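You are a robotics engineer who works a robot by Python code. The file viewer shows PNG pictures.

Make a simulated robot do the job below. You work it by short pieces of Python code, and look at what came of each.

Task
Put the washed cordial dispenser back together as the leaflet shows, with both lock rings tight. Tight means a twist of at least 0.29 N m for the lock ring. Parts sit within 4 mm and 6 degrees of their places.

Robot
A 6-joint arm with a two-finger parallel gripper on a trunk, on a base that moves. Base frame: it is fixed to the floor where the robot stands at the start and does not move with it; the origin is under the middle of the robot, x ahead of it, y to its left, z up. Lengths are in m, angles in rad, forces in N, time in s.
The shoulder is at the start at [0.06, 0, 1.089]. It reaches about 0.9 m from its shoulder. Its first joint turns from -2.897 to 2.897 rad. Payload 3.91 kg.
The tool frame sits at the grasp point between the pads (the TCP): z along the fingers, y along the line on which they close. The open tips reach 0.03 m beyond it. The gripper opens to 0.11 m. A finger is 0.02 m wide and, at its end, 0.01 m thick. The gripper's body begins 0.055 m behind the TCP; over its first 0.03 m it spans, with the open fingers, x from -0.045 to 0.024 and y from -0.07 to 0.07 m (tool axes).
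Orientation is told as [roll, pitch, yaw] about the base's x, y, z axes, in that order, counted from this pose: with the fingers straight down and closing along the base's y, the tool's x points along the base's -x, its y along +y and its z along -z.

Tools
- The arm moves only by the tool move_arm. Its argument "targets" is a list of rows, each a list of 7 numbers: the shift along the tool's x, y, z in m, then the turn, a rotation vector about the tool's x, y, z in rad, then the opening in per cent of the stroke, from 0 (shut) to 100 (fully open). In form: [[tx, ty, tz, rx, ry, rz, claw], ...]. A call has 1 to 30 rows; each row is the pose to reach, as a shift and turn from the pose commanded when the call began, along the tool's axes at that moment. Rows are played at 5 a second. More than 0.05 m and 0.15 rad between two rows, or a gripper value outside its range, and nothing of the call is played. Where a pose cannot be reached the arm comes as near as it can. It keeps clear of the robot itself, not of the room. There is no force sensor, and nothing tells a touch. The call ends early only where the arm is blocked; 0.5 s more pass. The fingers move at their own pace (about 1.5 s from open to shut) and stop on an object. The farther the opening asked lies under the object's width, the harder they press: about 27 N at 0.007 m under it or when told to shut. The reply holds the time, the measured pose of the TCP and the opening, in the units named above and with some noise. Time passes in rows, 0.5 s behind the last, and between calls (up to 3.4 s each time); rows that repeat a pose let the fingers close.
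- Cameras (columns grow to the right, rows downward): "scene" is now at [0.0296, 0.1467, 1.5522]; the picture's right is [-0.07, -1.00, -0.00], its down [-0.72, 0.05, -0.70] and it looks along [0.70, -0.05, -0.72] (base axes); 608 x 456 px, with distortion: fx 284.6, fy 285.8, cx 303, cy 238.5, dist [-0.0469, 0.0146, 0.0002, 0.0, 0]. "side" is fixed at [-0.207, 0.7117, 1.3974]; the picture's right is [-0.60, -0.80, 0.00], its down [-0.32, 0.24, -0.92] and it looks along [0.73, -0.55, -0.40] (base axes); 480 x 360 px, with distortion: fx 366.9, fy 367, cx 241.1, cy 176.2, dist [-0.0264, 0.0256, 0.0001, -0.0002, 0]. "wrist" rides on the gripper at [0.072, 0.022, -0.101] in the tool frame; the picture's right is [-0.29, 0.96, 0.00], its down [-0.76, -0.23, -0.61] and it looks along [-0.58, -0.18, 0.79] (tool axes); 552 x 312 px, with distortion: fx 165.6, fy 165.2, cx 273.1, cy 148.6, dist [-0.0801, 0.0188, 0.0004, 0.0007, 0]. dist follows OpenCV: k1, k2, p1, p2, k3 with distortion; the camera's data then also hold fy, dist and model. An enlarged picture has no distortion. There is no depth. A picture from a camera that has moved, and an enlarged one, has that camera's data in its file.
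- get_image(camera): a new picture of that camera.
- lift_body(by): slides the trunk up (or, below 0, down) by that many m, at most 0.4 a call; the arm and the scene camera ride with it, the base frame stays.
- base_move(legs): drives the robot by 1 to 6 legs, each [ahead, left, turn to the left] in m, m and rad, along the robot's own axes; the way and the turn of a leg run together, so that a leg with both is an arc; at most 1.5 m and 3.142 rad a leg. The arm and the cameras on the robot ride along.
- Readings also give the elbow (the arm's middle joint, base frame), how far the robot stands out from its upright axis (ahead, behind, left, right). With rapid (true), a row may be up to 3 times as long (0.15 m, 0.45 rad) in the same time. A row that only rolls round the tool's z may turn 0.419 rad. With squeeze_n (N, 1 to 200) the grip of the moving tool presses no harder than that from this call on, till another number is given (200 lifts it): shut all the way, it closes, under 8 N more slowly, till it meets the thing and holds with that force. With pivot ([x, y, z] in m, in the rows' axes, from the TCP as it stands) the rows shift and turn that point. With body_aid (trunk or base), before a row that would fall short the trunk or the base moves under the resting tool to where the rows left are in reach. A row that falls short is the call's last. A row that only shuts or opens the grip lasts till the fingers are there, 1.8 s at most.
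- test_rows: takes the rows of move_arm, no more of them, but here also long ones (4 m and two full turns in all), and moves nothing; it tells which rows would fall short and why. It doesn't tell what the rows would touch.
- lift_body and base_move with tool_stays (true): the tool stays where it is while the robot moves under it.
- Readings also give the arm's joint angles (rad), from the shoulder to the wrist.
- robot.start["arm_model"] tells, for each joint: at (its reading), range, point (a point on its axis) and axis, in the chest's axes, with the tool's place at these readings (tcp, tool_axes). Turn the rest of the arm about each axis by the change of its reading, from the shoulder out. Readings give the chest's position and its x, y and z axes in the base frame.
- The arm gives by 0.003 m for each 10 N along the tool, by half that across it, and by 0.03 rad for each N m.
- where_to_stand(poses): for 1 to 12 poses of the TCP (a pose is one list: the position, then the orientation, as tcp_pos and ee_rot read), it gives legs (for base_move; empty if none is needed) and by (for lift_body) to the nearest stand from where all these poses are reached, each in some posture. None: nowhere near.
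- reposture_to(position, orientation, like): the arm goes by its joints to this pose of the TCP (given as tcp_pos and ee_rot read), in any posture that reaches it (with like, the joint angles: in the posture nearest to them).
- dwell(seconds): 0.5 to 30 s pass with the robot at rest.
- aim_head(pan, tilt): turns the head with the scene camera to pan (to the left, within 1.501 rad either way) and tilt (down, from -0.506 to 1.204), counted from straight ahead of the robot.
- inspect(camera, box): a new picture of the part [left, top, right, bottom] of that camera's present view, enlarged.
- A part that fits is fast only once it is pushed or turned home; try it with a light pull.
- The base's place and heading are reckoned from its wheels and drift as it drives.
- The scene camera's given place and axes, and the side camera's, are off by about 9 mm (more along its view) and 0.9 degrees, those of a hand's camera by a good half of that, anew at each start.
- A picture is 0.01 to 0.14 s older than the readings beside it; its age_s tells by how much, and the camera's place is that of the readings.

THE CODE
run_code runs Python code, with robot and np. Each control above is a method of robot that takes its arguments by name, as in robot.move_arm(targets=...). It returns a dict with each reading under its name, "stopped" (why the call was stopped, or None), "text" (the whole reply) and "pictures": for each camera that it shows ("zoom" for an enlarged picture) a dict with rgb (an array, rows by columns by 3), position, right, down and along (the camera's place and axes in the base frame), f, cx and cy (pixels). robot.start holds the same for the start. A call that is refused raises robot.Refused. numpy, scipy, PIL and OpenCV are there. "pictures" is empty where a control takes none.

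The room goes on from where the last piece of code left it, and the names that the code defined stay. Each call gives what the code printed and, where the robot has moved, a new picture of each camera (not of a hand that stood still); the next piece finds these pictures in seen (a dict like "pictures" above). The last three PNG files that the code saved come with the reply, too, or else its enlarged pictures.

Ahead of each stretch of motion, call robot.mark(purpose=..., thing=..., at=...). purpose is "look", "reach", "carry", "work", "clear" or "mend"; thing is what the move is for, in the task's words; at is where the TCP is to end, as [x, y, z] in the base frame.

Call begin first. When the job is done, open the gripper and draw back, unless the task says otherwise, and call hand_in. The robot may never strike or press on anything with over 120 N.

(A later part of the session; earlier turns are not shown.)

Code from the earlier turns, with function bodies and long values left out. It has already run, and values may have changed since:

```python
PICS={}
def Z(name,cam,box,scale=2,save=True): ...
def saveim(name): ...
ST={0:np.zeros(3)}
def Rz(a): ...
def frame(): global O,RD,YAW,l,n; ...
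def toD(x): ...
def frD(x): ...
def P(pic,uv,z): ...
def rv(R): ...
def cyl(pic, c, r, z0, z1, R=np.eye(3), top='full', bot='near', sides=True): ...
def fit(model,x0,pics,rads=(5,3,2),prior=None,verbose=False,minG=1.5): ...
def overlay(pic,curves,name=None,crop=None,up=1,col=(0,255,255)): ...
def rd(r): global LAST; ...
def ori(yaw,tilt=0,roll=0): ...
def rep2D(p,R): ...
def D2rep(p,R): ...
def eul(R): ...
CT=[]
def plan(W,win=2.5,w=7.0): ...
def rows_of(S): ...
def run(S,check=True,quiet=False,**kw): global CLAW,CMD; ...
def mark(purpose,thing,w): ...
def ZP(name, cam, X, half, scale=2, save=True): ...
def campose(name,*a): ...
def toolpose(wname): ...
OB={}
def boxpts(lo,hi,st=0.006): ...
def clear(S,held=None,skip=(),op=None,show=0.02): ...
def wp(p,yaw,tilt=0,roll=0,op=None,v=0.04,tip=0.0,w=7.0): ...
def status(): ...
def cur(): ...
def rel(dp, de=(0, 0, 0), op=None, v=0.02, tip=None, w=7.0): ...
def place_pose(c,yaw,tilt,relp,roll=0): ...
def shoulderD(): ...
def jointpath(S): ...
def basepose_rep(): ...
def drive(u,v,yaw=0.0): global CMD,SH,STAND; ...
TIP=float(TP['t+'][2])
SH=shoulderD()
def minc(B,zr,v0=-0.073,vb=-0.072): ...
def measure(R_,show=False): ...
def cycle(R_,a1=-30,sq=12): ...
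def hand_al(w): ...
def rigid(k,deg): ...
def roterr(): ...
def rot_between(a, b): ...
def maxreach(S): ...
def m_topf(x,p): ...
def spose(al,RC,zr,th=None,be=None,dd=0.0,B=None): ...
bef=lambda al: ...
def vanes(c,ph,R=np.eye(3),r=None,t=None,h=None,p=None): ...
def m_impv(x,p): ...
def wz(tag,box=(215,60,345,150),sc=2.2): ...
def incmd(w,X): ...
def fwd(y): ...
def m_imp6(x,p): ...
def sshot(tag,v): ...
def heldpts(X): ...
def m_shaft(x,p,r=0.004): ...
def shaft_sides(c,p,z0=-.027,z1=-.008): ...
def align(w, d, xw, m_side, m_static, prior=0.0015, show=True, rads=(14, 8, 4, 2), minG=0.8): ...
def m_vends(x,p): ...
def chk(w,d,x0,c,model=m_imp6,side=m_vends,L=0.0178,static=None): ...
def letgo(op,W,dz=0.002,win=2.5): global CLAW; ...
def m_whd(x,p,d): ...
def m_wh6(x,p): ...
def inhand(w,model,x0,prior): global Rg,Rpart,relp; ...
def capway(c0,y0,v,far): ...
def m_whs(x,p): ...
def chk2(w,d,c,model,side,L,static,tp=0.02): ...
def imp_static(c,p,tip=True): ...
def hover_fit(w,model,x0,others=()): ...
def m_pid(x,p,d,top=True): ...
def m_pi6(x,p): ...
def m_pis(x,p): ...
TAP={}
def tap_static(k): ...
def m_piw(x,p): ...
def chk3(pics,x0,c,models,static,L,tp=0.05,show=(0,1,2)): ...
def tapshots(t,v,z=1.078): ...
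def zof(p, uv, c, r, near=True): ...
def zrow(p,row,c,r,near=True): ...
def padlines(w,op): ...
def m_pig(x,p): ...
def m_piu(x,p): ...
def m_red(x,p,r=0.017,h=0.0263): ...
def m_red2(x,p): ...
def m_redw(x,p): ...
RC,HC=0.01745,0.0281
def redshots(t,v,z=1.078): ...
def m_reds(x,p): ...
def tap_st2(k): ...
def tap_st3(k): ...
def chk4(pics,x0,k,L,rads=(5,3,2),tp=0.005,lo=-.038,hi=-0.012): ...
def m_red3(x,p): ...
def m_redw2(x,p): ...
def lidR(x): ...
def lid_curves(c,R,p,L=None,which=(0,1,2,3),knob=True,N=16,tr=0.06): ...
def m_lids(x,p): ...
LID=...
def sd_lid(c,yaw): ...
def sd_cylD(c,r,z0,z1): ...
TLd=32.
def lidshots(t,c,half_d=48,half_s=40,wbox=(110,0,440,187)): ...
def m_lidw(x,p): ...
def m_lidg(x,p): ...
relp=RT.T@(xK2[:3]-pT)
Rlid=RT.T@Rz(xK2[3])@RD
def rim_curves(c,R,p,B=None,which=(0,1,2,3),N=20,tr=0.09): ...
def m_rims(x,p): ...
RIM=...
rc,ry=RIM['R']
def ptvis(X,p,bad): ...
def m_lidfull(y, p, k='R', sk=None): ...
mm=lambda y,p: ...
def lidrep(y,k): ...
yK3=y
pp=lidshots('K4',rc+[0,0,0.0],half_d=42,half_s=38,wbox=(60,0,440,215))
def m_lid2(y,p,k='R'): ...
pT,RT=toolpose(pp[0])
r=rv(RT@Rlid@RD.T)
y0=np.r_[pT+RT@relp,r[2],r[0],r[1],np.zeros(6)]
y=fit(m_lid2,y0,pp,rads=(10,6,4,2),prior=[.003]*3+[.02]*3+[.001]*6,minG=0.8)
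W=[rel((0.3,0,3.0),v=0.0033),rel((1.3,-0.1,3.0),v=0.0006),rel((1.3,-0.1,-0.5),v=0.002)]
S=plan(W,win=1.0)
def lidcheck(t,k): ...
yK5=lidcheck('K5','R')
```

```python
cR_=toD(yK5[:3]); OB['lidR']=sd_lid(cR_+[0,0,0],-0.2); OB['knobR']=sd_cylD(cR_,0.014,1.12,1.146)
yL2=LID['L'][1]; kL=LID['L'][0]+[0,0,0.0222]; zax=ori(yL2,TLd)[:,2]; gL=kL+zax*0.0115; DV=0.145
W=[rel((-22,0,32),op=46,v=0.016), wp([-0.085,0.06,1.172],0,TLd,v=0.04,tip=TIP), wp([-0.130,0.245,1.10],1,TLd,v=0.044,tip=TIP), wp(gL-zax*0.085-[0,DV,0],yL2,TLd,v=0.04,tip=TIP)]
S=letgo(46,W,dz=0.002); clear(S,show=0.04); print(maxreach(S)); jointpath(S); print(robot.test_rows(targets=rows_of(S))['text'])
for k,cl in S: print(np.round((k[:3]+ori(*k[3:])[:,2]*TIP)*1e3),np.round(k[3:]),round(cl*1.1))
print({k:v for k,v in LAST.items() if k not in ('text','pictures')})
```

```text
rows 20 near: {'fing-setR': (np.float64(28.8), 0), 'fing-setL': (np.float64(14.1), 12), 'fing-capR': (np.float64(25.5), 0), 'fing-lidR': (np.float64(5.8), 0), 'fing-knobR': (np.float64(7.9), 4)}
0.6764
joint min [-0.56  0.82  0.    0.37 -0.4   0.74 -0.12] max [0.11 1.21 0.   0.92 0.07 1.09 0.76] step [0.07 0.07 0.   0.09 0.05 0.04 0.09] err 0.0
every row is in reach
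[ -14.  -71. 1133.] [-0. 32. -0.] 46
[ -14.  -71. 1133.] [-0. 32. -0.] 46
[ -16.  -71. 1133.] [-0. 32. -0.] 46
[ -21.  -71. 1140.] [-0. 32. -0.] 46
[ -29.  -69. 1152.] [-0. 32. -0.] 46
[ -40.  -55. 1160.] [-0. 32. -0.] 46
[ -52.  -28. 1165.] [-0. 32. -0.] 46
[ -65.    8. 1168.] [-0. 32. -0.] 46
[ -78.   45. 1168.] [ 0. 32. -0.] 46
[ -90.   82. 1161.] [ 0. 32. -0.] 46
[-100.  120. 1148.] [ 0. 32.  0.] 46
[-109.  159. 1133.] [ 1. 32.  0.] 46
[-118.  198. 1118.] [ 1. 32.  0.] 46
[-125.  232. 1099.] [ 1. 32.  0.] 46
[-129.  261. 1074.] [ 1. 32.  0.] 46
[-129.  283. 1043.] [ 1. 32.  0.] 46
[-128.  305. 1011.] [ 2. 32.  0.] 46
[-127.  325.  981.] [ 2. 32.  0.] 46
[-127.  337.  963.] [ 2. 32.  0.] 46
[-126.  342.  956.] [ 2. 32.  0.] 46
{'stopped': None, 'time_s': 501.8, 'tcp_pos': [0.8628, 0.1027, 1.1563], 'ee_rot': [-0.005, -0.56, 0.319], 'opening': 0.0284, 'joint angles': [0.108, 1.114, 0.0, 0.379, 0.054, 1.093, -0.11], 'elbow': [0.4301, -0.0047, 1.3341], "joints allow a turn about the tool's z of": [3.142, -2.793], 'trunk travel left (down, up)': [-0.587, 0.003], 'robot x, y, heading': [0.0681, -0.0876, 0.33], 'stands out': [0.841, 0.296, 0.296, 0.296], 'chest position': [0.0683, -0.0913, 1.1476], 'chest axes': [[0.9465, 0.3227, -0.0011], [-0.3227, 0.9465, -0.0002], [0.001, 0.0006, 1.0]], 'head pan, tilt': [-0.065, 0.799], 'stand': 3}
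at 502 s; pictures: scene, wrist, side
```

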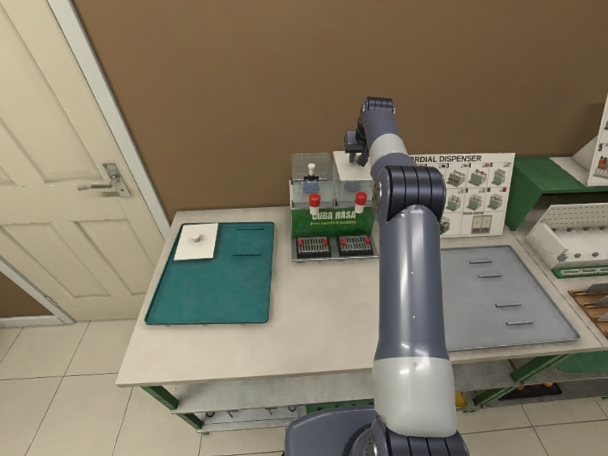

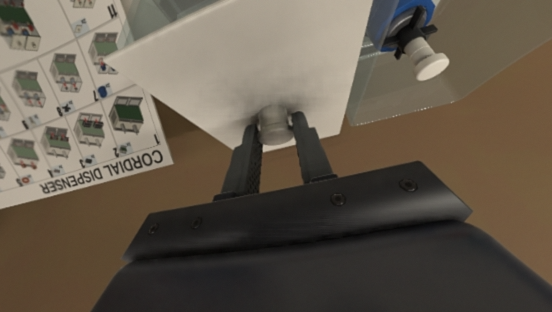

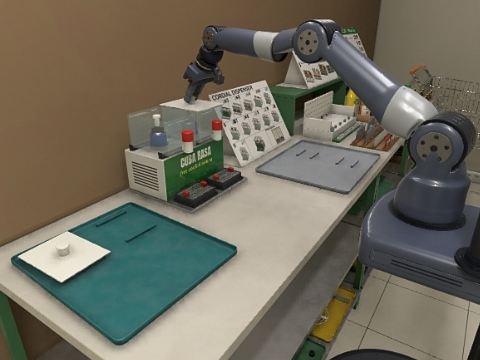

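```python
Z('sfl','scene',[90,300,420,456],2)
b=basepose_rep(); print(np.round(rep2D([b[0],b[1],0],np.eye(3))[0],4),np.degrees(b[2]+ST[3][2]-YAW))
```

```text
[-0.8431  0.005   0.    ] -0.04019478854299317
at 502 s; pictures: sfl.png
```

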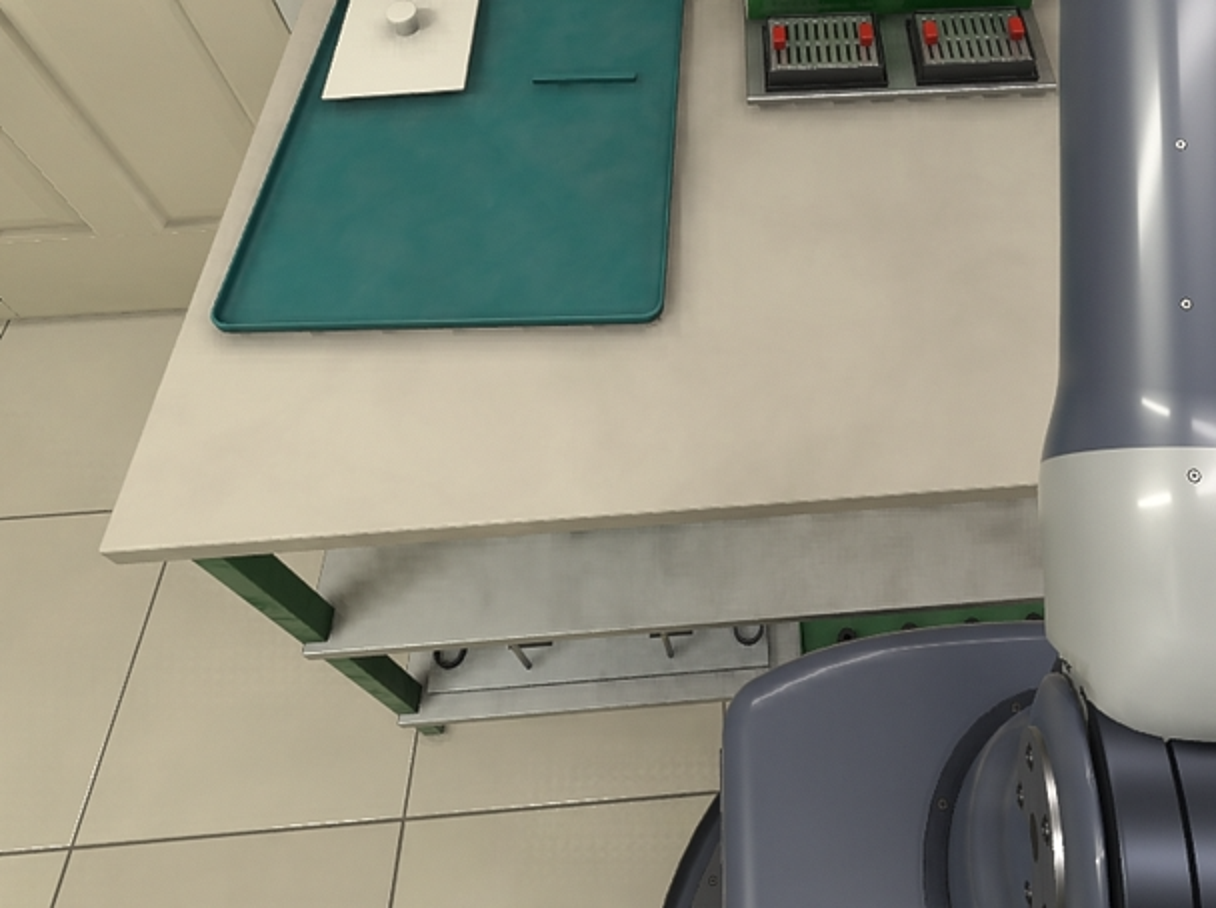

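```python
for uv,z in [((102,550),0.855),((1035,486),0.855),((423,735),0.0),((445,733),0.0)]: print(np.round(toD(P('sfl',uv,z))*1e3))
# low shelf: height from its corner lying over the leg
for z in (0.1,0.13,0.16,0.2): print(z,np.round(toD(P('sfl',(398,720),z))*1e3),np.round(toD(P('sfl',(730,697),z))*1e3))
print([ (s,np.round(toD(campose(n)[0])*1e3)) for s in range(4) for n in [next(k for k,p in PICS.items() if p['cam']=='scene' and p.get('stand')==s and k!='_t')]])
```

```text
[-562.  606.  855.]
[-558.  -44.  855.]
[-531.  610.    0.]
[-531.  582.    0.]
0.1 [-531.  615.  100.] [-532.  203.  100.]
0.13 [-537.  606.  130.] [-537.  202.  130.]
0.16 [-542.  597.  160.] [-543.  201.  160.]
0.2 [-550.  585.  200.] [-550.  200.  200.]
[(0, array([-803.,  241., 1552.])), (1, array([-823.,   74., 1610.])), (2, array([-814.,  254., 1609.])), (3, array([-815.,  150., 1609.]))]
at 502 s; pictures: none, as the robot has not moved
```

```python
TLd=34.; zax=ori(yL2,TLd)[:,2]; gL=kL+zax*0.0115; DU=-0.005
W=[rel((-22,0,32),op=46,v=0.016), wp([-0.085,0.06,1.174],0,33,v=0.04,tip=TIP), wp([-0.135,0.245,1.108],1,TLd,v=0.044,tip=TIP), wp(gL-zax*0.085-[DU,DV,0],yL2,TLd,v=0.04,tip=TIP)]
S=letgo(46,W,dz=0.002); clear(S,show=0.04); print(maxreach(S))
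robot.mark(purpose='reach',thing='lid',at=[float(a) for a in D2rep(wp(gL-zax*0.085,yL2,TLd,tip=TIP)['p'],np.eye(3))[0]])
if run(S):
    drive(-0.8431+DU,0.005+DV); status(); print(SH)
    ZP('sB1','scene',[-0.02,0.0,1.10],50,2.2); ZP('dB1','side',[-0.02,0.0,1.10],52,2.6)
```

```text
rows 20 near: {'fing-setR': (np.float64(28.8), 0), 'fing-setL': (np.float64(21.1), 11), 'fing-capR': (np.float64(25.5), 0), 'fing-lidR': (np.float64(5.8), 0), 'fing-knobR': (np.float64(7.9), 4)}
0.6764
t 506.2 stop None tipD [-121.3  343.9  953.9] eul [ 1.93 33.79 -0.21] cam-cmd [ 2.4  2.4 -0.6] read-cmd [ 2.4  2.8 -2.1] deg [-0.18  0.2  -0.23] open 0.0459 q [-0.565, 1.216, 0.0, 0.742, -0.452, 0.714, 0.808] trunk 0.003
leg [-0.005007619588562068, 0.14503220273315573, 0.0]
None [ 0.0681 -0.0876  0.3286] [0.0154 0.0409 0.3282]
t 507.9 stop None tipD [-126.2  488.3  954.2] eul [ 1.98 33.78 -0.4 ] cam-cmd [ 5.7  8.5 -0.4] read-cmd [ 3.9  7.7 -1. ] deg [-0.34  0.21 -0.26] open 0.0459 q [-0.565, 1.215, 0.0, 0.742, -0.452, 0.712, 0.806] trunk 0.003
[-0.7892  0.148   1.1469]
at 508 s; pictures: scene, wrist, side, sB1.png, dB1.png
```

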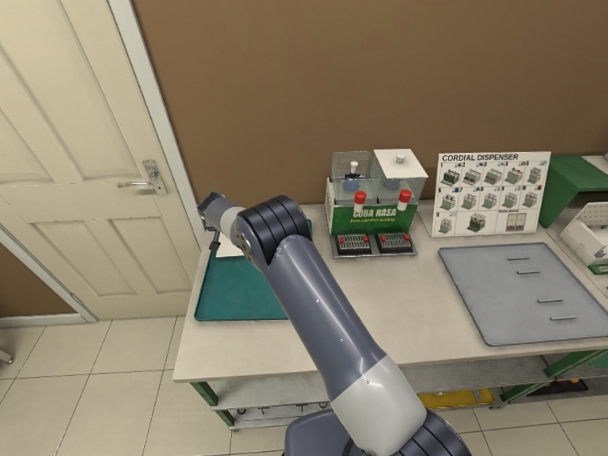

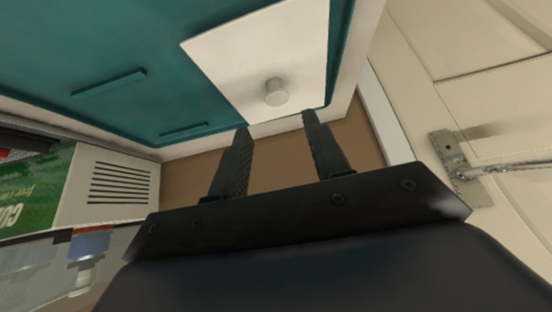

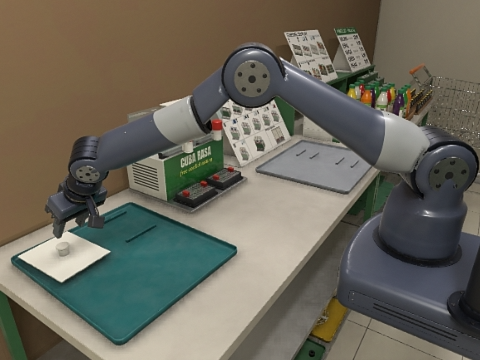

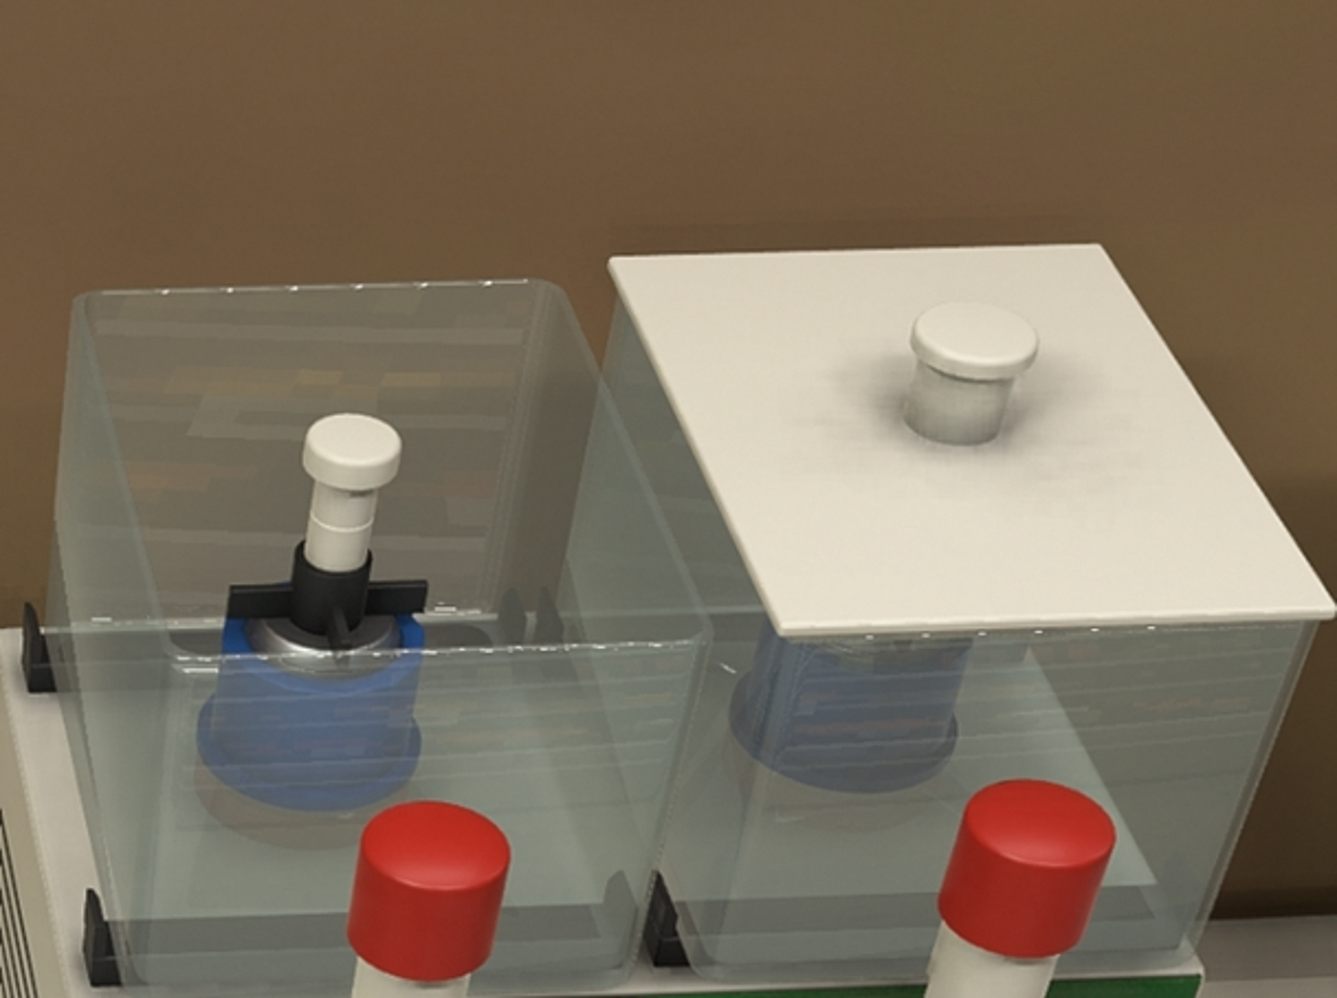

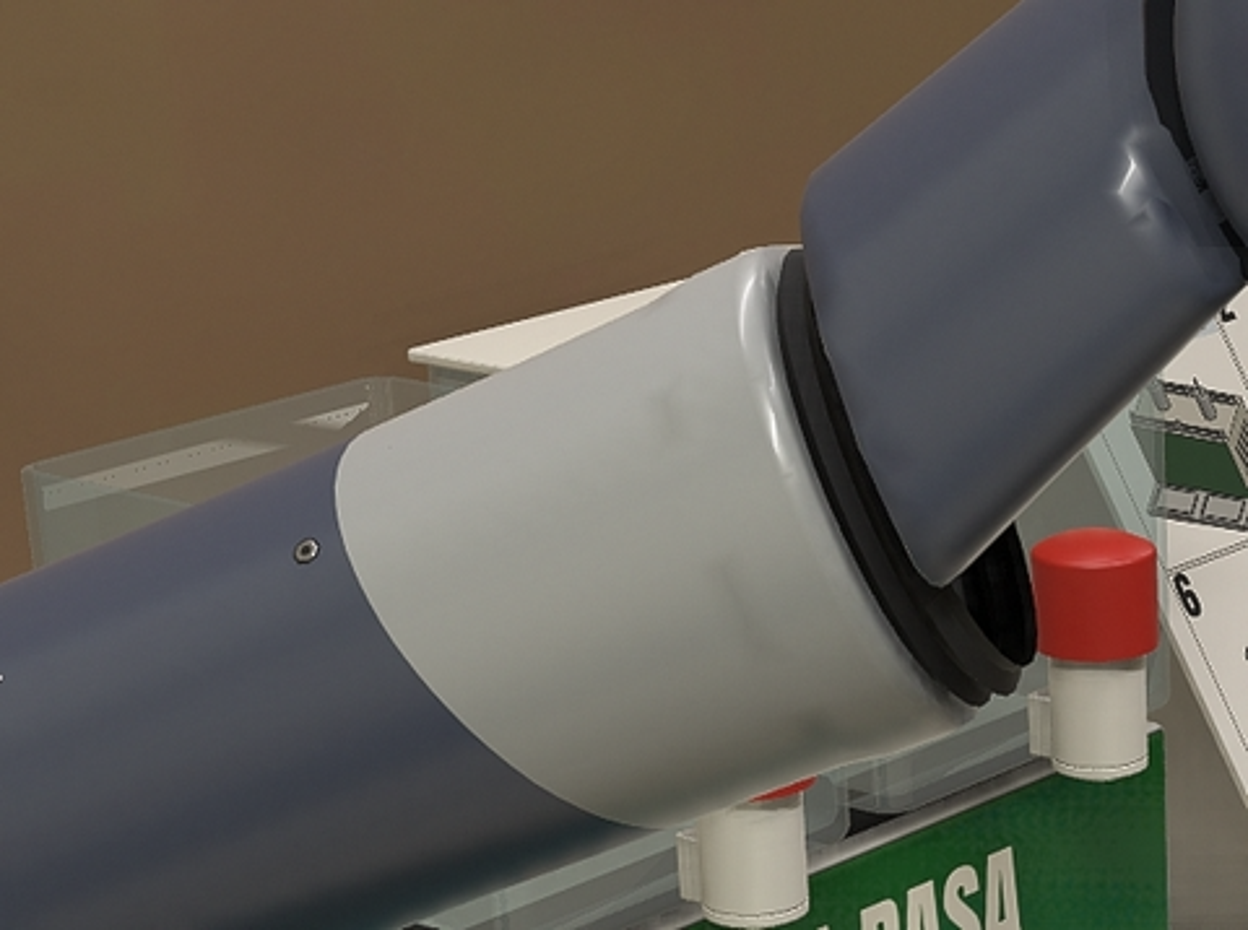

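```python
Z('wN1','wrist',[110,0,440,187],2.2,save=False); ZP('dN1','side',LID['L'][0],58,2.6,save=False)
def stat_scene(p):
    out=rim_curves(frD(RIM['L'][0]),Rz(np.radians(RIM['L'][1]))@RD,p)+lid_curves(yK5[:3],Rz(yK5[3])@RD,p)
    for k in 'RL': out+=cyl(p,[TAP[k][0],TAP[k][1],1.0768],RC,-HC,-0.003,top=None,bot='near')
    return out
def m_reg(y,p):
    if p=='sB1': C=stat_scene(p); s=y[3:6]
    else: C=m_lidw(np.r_[frD(LID['L'][0]),np.radians(LID['L'][1])],p); s=y[6:9]
    Q=Rz(y[2]); return [(c-[y[0],y[1],0])@Q+s for c in C]
y=fit(m_reg,np.zeros(9),['sB1','wN1'],rads=(16,8,4,2),prior=[.004,.004,.004]+[.001]*6,minG=0.8); print(np.round(y*1e3,2),fit.q)
overlay('sB1',m_reg(y,'sB1'),'o1',col=(255,0,0)); overlay('wN1',m_reg(y,'wN1'),'o2',col=(255,0,0))
s=ST[4]; Q=Rz(y[2]); t=Q@[s[0],s[1],0]+np.array([y[0],y[1],0]); ST[4]=np.array([t[0],t[1],s[2]+y[2]]); print(ST[4])
d=np.mean([np.array(CT[-1][0])-np.array(CT[-2][0]),np.array(CT[-1][2])-np.array(CT[-2][2])],0); print('tcp shift in reported frame',d)
pc_before=D2rep(*[W[-1]['p'],ori(*W[-1]['e'])])[0] if False else None
STAND=3; pb,Rb=D2rep(W[-1]['p'],ori(*W[-1]['e'])); STAND=4
CMD=[pb+d*[1,1,0],Rz(-0.0004)@Rb]; SH=shoulderD(); status(); print(SH)
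xN=fit(m_lidw,np.r_[frD(LID['L'][0]),np.radians(LID['L'][1])],['wN1'],rads=(8,4,2),prior=[.003,.003,.002,.02]); pT,RT=toolpose('wN1')
print(np.round(toD(xN[:3])*1e3,1),np.degrees(xN[3]),fit.q,'knob rel',np.round(RT.T@(xN[:3]+[0,0,0.0222]-pT)*1e3,1))
```

```text
[ 0.2  -1.55 -1.4   0.27 -0.05 -0.44 -0.29  0.12  1.84] 0.8424657534246576
[-0.0003 -0.0004 -0.0002]
tcp shift in reported frame [-0.052   0.1342  0.0007]
t 507.9 stop None tipD [-126.   485.7  954.2] eul [ 1.9  33.78 -0.4 ] cam-cmd [ 3.3  3.  -0.4] read-cmd [ 1.5  2.2 -1. ] deg [-0.34  0.21 -0.26] open 0.0459 q [-0.565, 1.215, 0.0, 0.742, -0.452, 0.712, 0.806] trunk 0.003
[-0.7894  0.1463  1.1469]
[-87.8 488.3 874. ] 2.0226003034255067 0.8429752066115702 knob rel [ 0.5  1.9 96.1]
at 508 s; pictures: o1.png, o2.png
```

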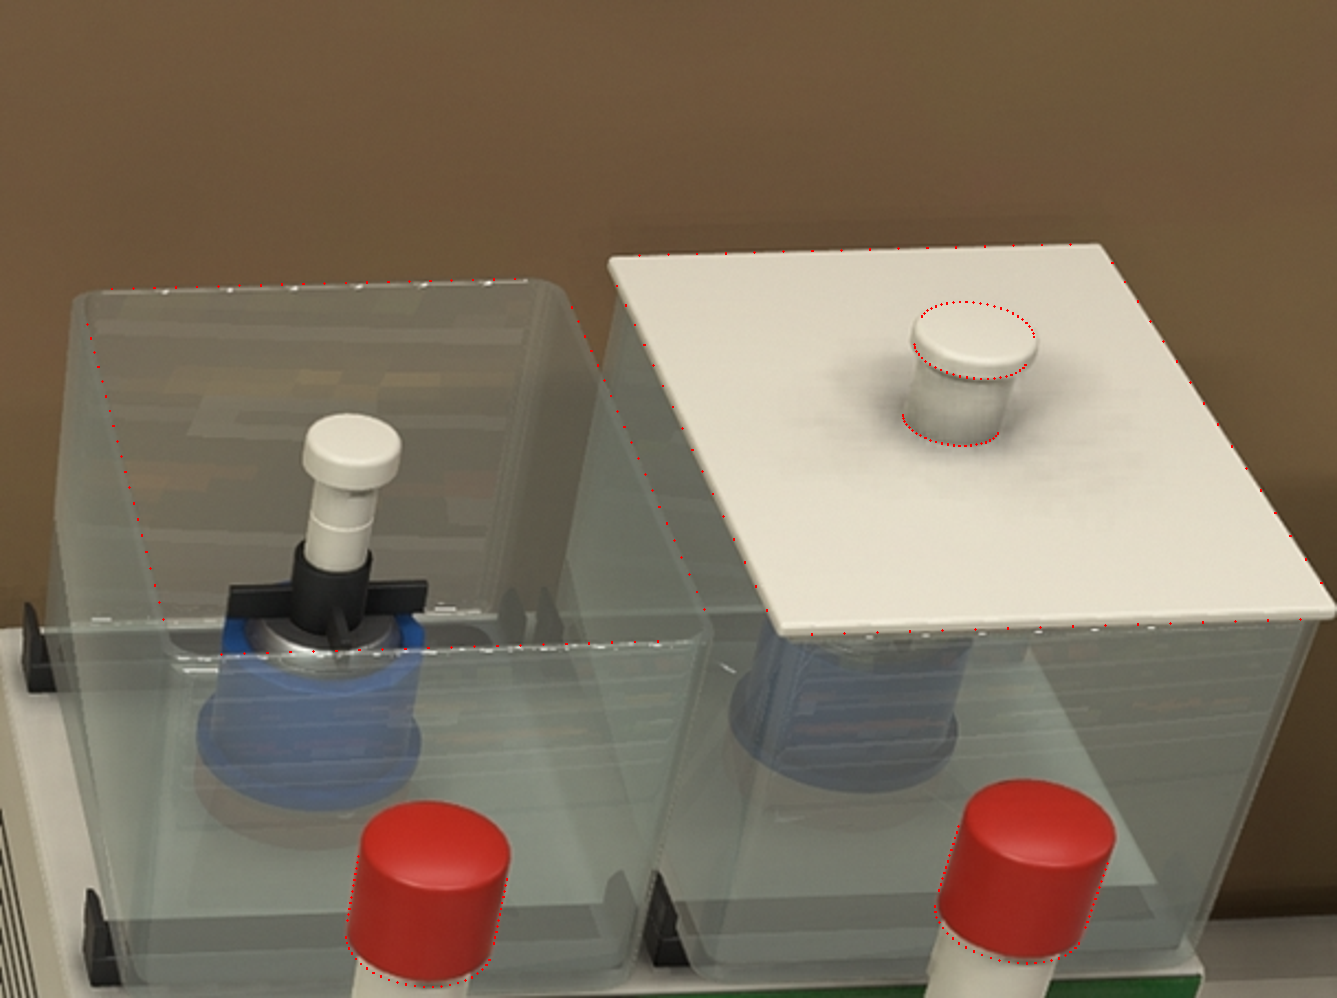

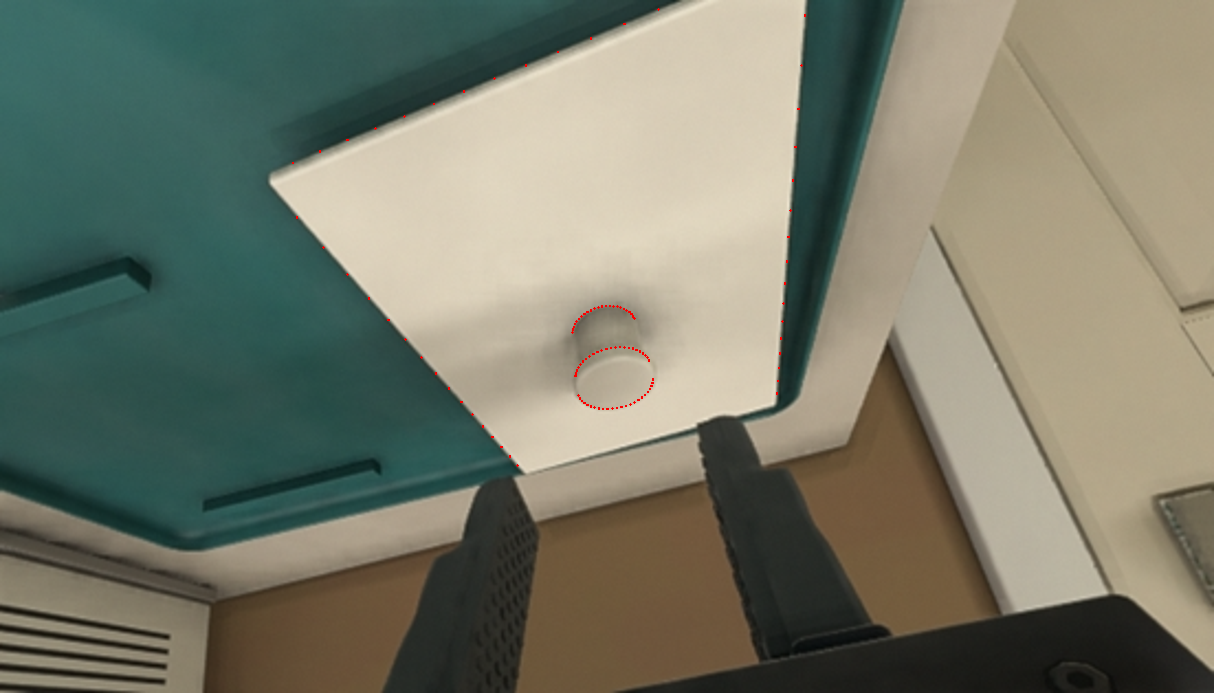

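```python
p,e=cur(); pT,RT=toolpose('wN1'); d=RD.T@RT@np.array([0.5,1.9,96.1-15.2])
W=[rel(d*0.72+[0,0.3,0],op=42,v=0.024),rel(d+[0,0.3,0],v=0.009)]
S=plan(W); print(maxreach(S)); mark('reach','lid',W[-1]); run(S+[(S[-1][0],0.)],squeeze_n=27)
pp=lidshots('N2',LID['L'][0],half_d=58,wbox=(90,0,440,198))
xN2=fit(m_lidg,np.r_[xN,0,0],['wN2'],rads=(14,8,4,2),prior=[.003,.003,.002,.02,.005,.005]); overlay('wN2',m_lidg(xN2,'wN2'),'o1',col=(255,0,0))
pT,RT=toolpose('wN2'); print(np.round(toD(xN2[:3])*1e3,1),np.degrees(xN2[3:]),fit.q,'knob rel',np.round(RT.T@(xN2[:3]+[0,0,0.0222]-pT)*1e3,1))
relp=RT.T@(xN2[:3]-pT); Rlid=RT.T@Rz(xN2[3])@RD; Rg=Rlid.T; print(np.round(relp*1e3,1), eul(RD.T@RT))
saveim('dN2')
```

```text
0.6693
t 510.3 stop None tipD [-81.3 487.7 886.6] eul [ 1.96 33.49 -0.55] cam-cmd [ 3.6  1.9 -0.4] read-cmd [ 2.2  3.4 -1.1] deg [-0.48  0.49 -0.28] open 0.0288 q [-0.536, 1.478, 0.0, 0.4, -0.398, 0.778, 0.717] trunk 0.003
[-86.8 487.6 872.9] [ 2.0069 -0.1221 -0.0363] 0.9540229885057471 knob rel [-0.1  0.  16.5]
[12.2  0.2 35. ] [ 1.9568 33.492  -0.5515]
at 510 s; pictures: scene, wrist, side, o1.png, dN2.png
```

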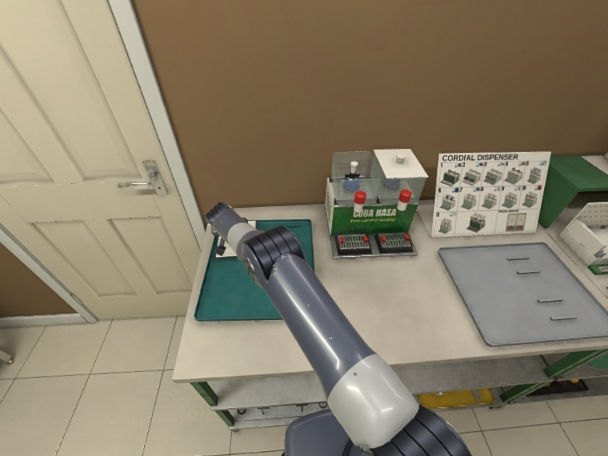

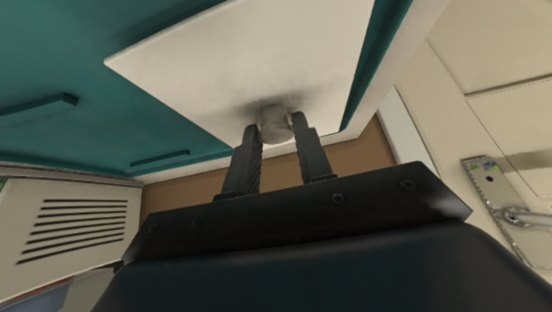

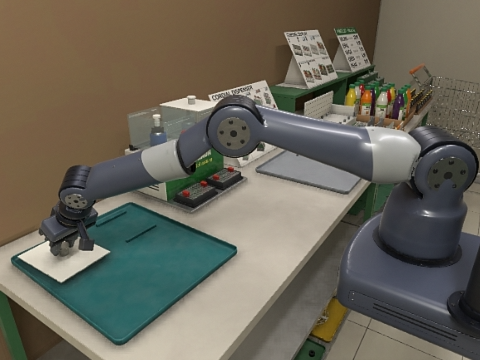

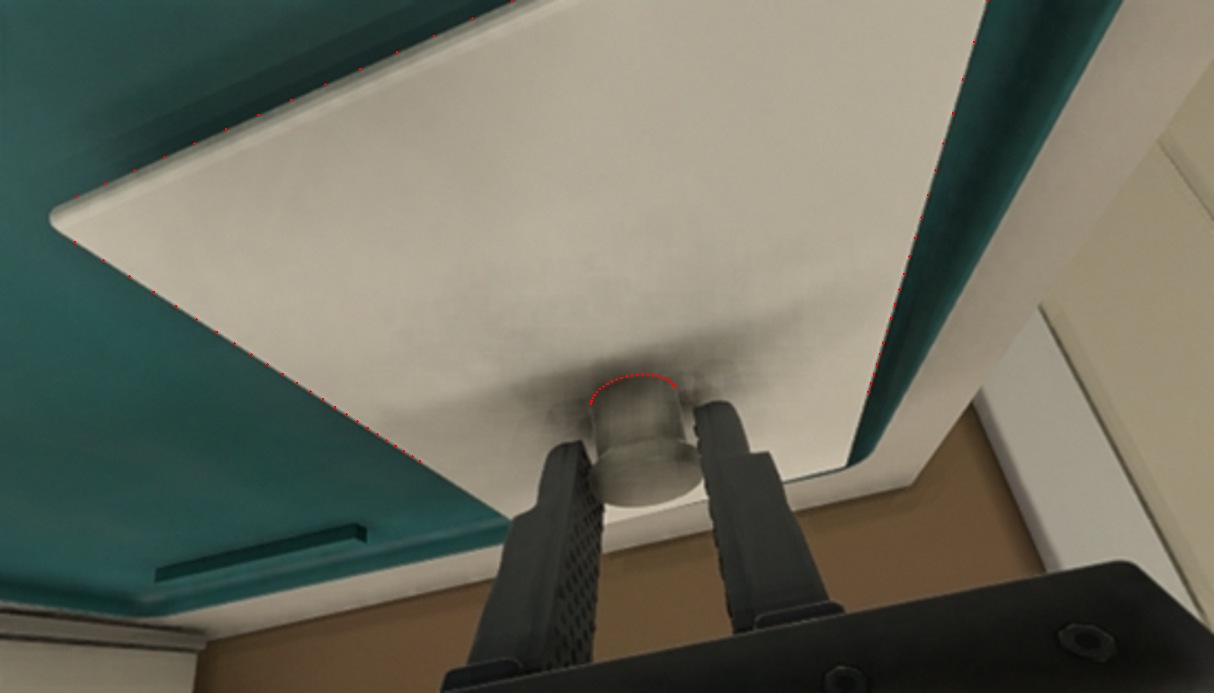

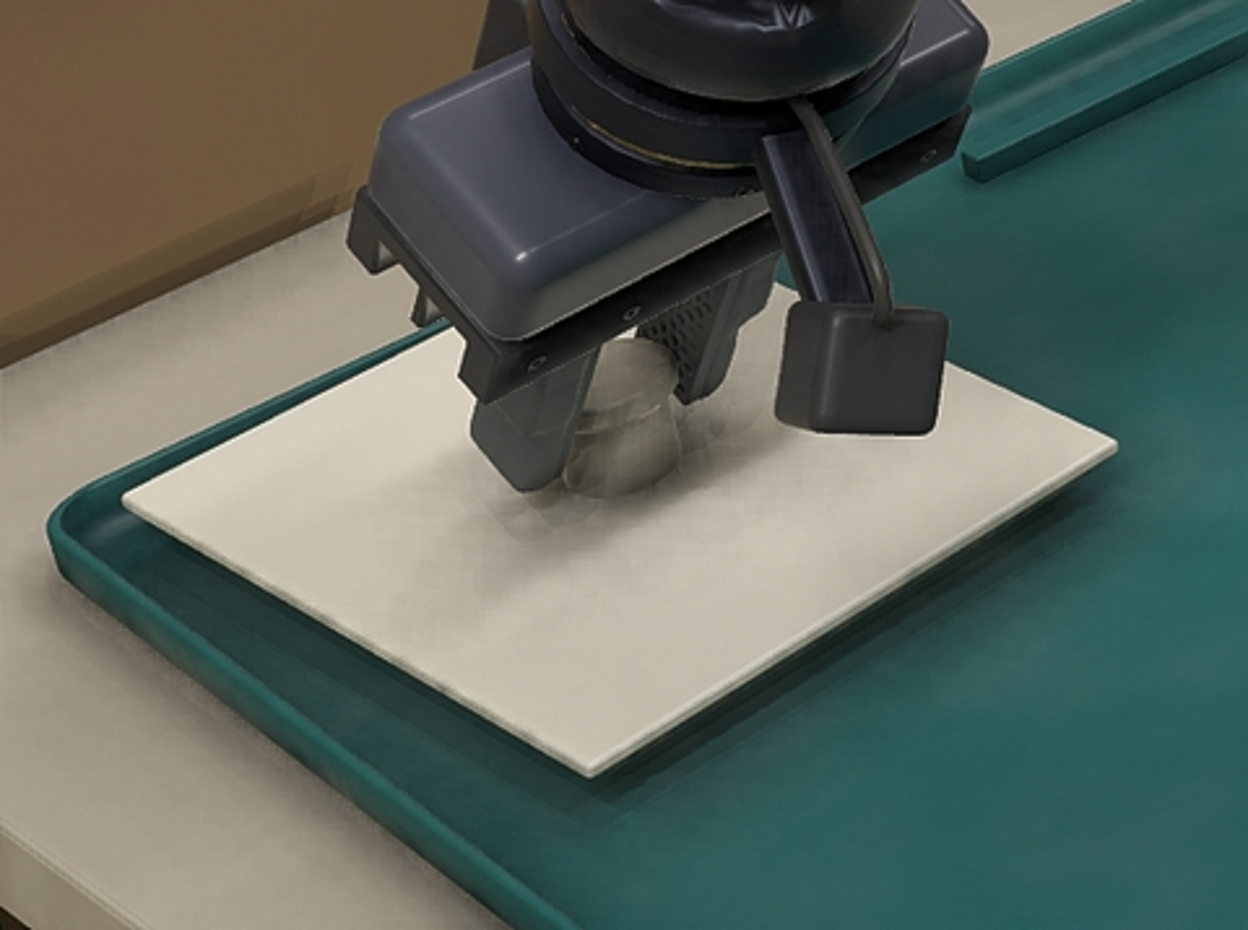

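```python
OB.pop('lidL',None); OB.pop('knobL',None)
LP=np.concatenate([boxpts([-.0857,-.066,-.0033],[.0857,.066,0],0.008),boxpts([-.081,-.061,-.008],[.081,.061,-.003],0.008)]); Hp=LP@Rlid.T+relp
def lwp(c,yaw,tilt,roll,**kw): return wp(place_pose(c,yaw,tilt,relp,roll),yaw,tilt,roll,**kw)
p,e=cur(); c0=p+ori(*e)@relp; lc,ly=RIM['L']; yH=-0.1
W=[lwp(c0+[-0.003,0,0.035],e[0],e[1],0,v=0.018), lwp(np.array([-0.070,0.385,1.06]),1.2,TLd,-0.1,v=0.042), lwp(np.array([-0.048,0.262,1.150]),0.5,33.8,-0.2,v=0.04), lwp(lc+[-0.004,0.03,0.032],yH,33.7,-0.3,v=0.036), lwp(lc+[-0.001,0.001,0.026],yH,33.7,-0.3,v=0.016), lwp(lc+[-0.001,0.0005,0.0145],yH,33.7,-0.3,v=0.006)]
S=plan(W); d=clear(S,held=Hp,op=0.029,show=0.03); print(maxreach(S)); jointpath(S); print(robot.test_rows(targets=rows_of(S))['text'])
for k,cl in S: print(np.round((k[:3]+ori(*k[3:])@relp)*1e3),np.round(k[3:],1),round(cl*1.1))
```

```text
rows 21 near: {'fing-table': (np.float64(26.6), 0), 'held-table': (np.float64(9.3), 0), 'held-setR': (np.float64(17.9), 20), 'held-setL': (np.float64(5.2), 20), 'held-capL': (np.float64(13.4), 20), 'held-lidR': (np.float64(14.1), 20)}
0.6782
joint min [-0.54  1.    0.    0.36 -0.4   0.74 -0.12] max [0.11 1.48 0.   0.61 0.06 1.1  0.72] step [0.06 0.07 0.   0.05 0.04 0.04 0.07] err 0.0
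every row is in reach
[-90. 486. 877.] [ 1.9 34.  -0. ] 0
[-91. 486. 888.] [ 1.9 34.  -0. ] 0
[-91. 480. 909.] [ 1.9 34.  -0. ] 0
[-89. 466. 937.] [ 1.8 34.  -0. ] 0
[-84. 444. 970.] [ 1.6 34.  -0. ] 0
[ -78.  421. 1005.] [ 1.5 34.  -0.1] 0
[ -73.  397. 1038.] [ 1.3 34.  -0.1] 0
[ -68.  370. 1067.] [ 1.1 34.  -0.1] 0
[ -62.  340. 1092.] [ 0.9 33.9 -0.1] 0
[ -56.  308. 1116.] [ 0.8 33.9 -0.2] 0
[ -51.  276. 1136.] [ 0.6 33.8 -0.2] 0
[ -45.  242. 1147.] [ 0.4 33.8 -0.2] 0
[ -40.  207. 1149.] [ 0.3 33.8 -0.2] 0
[ -35.  172. 1149.] [ 0.2 33.7 -0.3] 0
[ -29.  137. 1148.] [ 0.  33.7 -0.3] 0
[ -25.  108. 1147.] [-0.1 33.7 -0.3] 0
[ -23.   87. 1144.] [-0.1 33.7 -0.3] 0
[ -22.   77. 1140.] [-0.1 33.7 -0.3] 0
[ -21.   74. 1135.] [-0.1 33.7 -0.3] 0
[ -21.   73. 1132.] [-0.1 33.7 -0.3] 0
[ -21.   73. 1130.] [-0.1 33.7 -0.3] 0
at 510 s; pictures: scene, wrist, side
```

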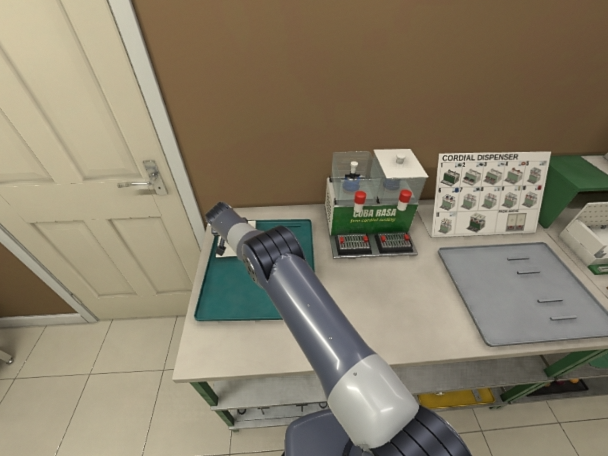

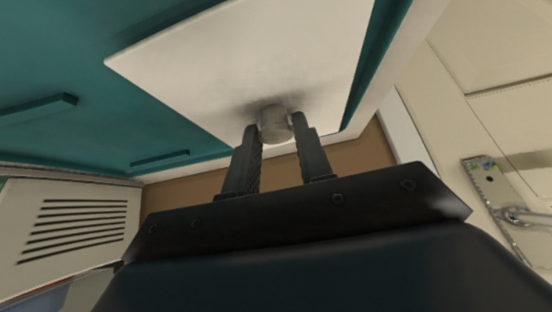

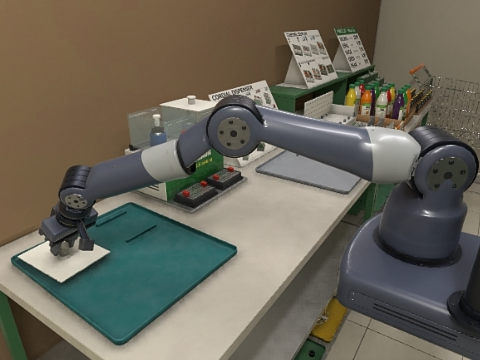

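```python
mark('carry','lid',W[-1]); run(S)
def m_lid3(y,p):
    C=m_lidfull(y,p,'L'); cam=PICS[p]['cam']
    if cam=='side': return C[:4]
    if cam=='scene': return C[:3]+([C[3]] if y[2]>1.128 else [])+[cv+y[9:12] for cv in cyl(p,[TAP['L'][0],TAP['L'][1],1.0768],RC,-HC,-0.003,top=None,bot=None)]
    return C
def lidcheckL(t):
    pp=lidshots(t,RIM['L'][0]+[0,0,-0.01],half_d=46,half_s=42,wbox=(60,0,440,215))
    pT,RT=toolpose(pp[0]); r=rv(RT@Rlid@RD.T); y0=np.r_[pT+RT@relp,r[2],r[0],r[1],np.zeros(6)]
    y=fit(m_lid3,y0,pp,rads=(12,6,4,2),prior=[.003]*3+[.02]*3+[.001]*6,minG=0.8); lidrep(y,'L')
    for i,p in enumerate(pp): overlay(p,m_lid3(y,p),'o%d'%(i+1),col=(255,0,0))
    return y
yN3=lidcheckL('N3')
```

```text
t 515.0 stop None tipD [ -14.    76.4 1144.7] eul [-0.4  33.68 -0.37] cam-cmd [1.9 3.4 0.7] read-cmd [-0.2  2.6  0.9] deg [-0.06  0.02 -0.33] open 0.0288 q [0.099, 1.101, 0.0, 0.38, 0.054, 1.072, -0.106] trunk 0.003
lid-rim [ 2.88  3.76 14.18] yaw-rim 0.05 tilt u,v [-0.02 -0.12] shifts [-2.   0.1  0.3] [-0.1 -0.3 -0.1] q 0.94
at 515 s; pictures: scene, wrist, side, o1.png, o2.png, o3.png
```

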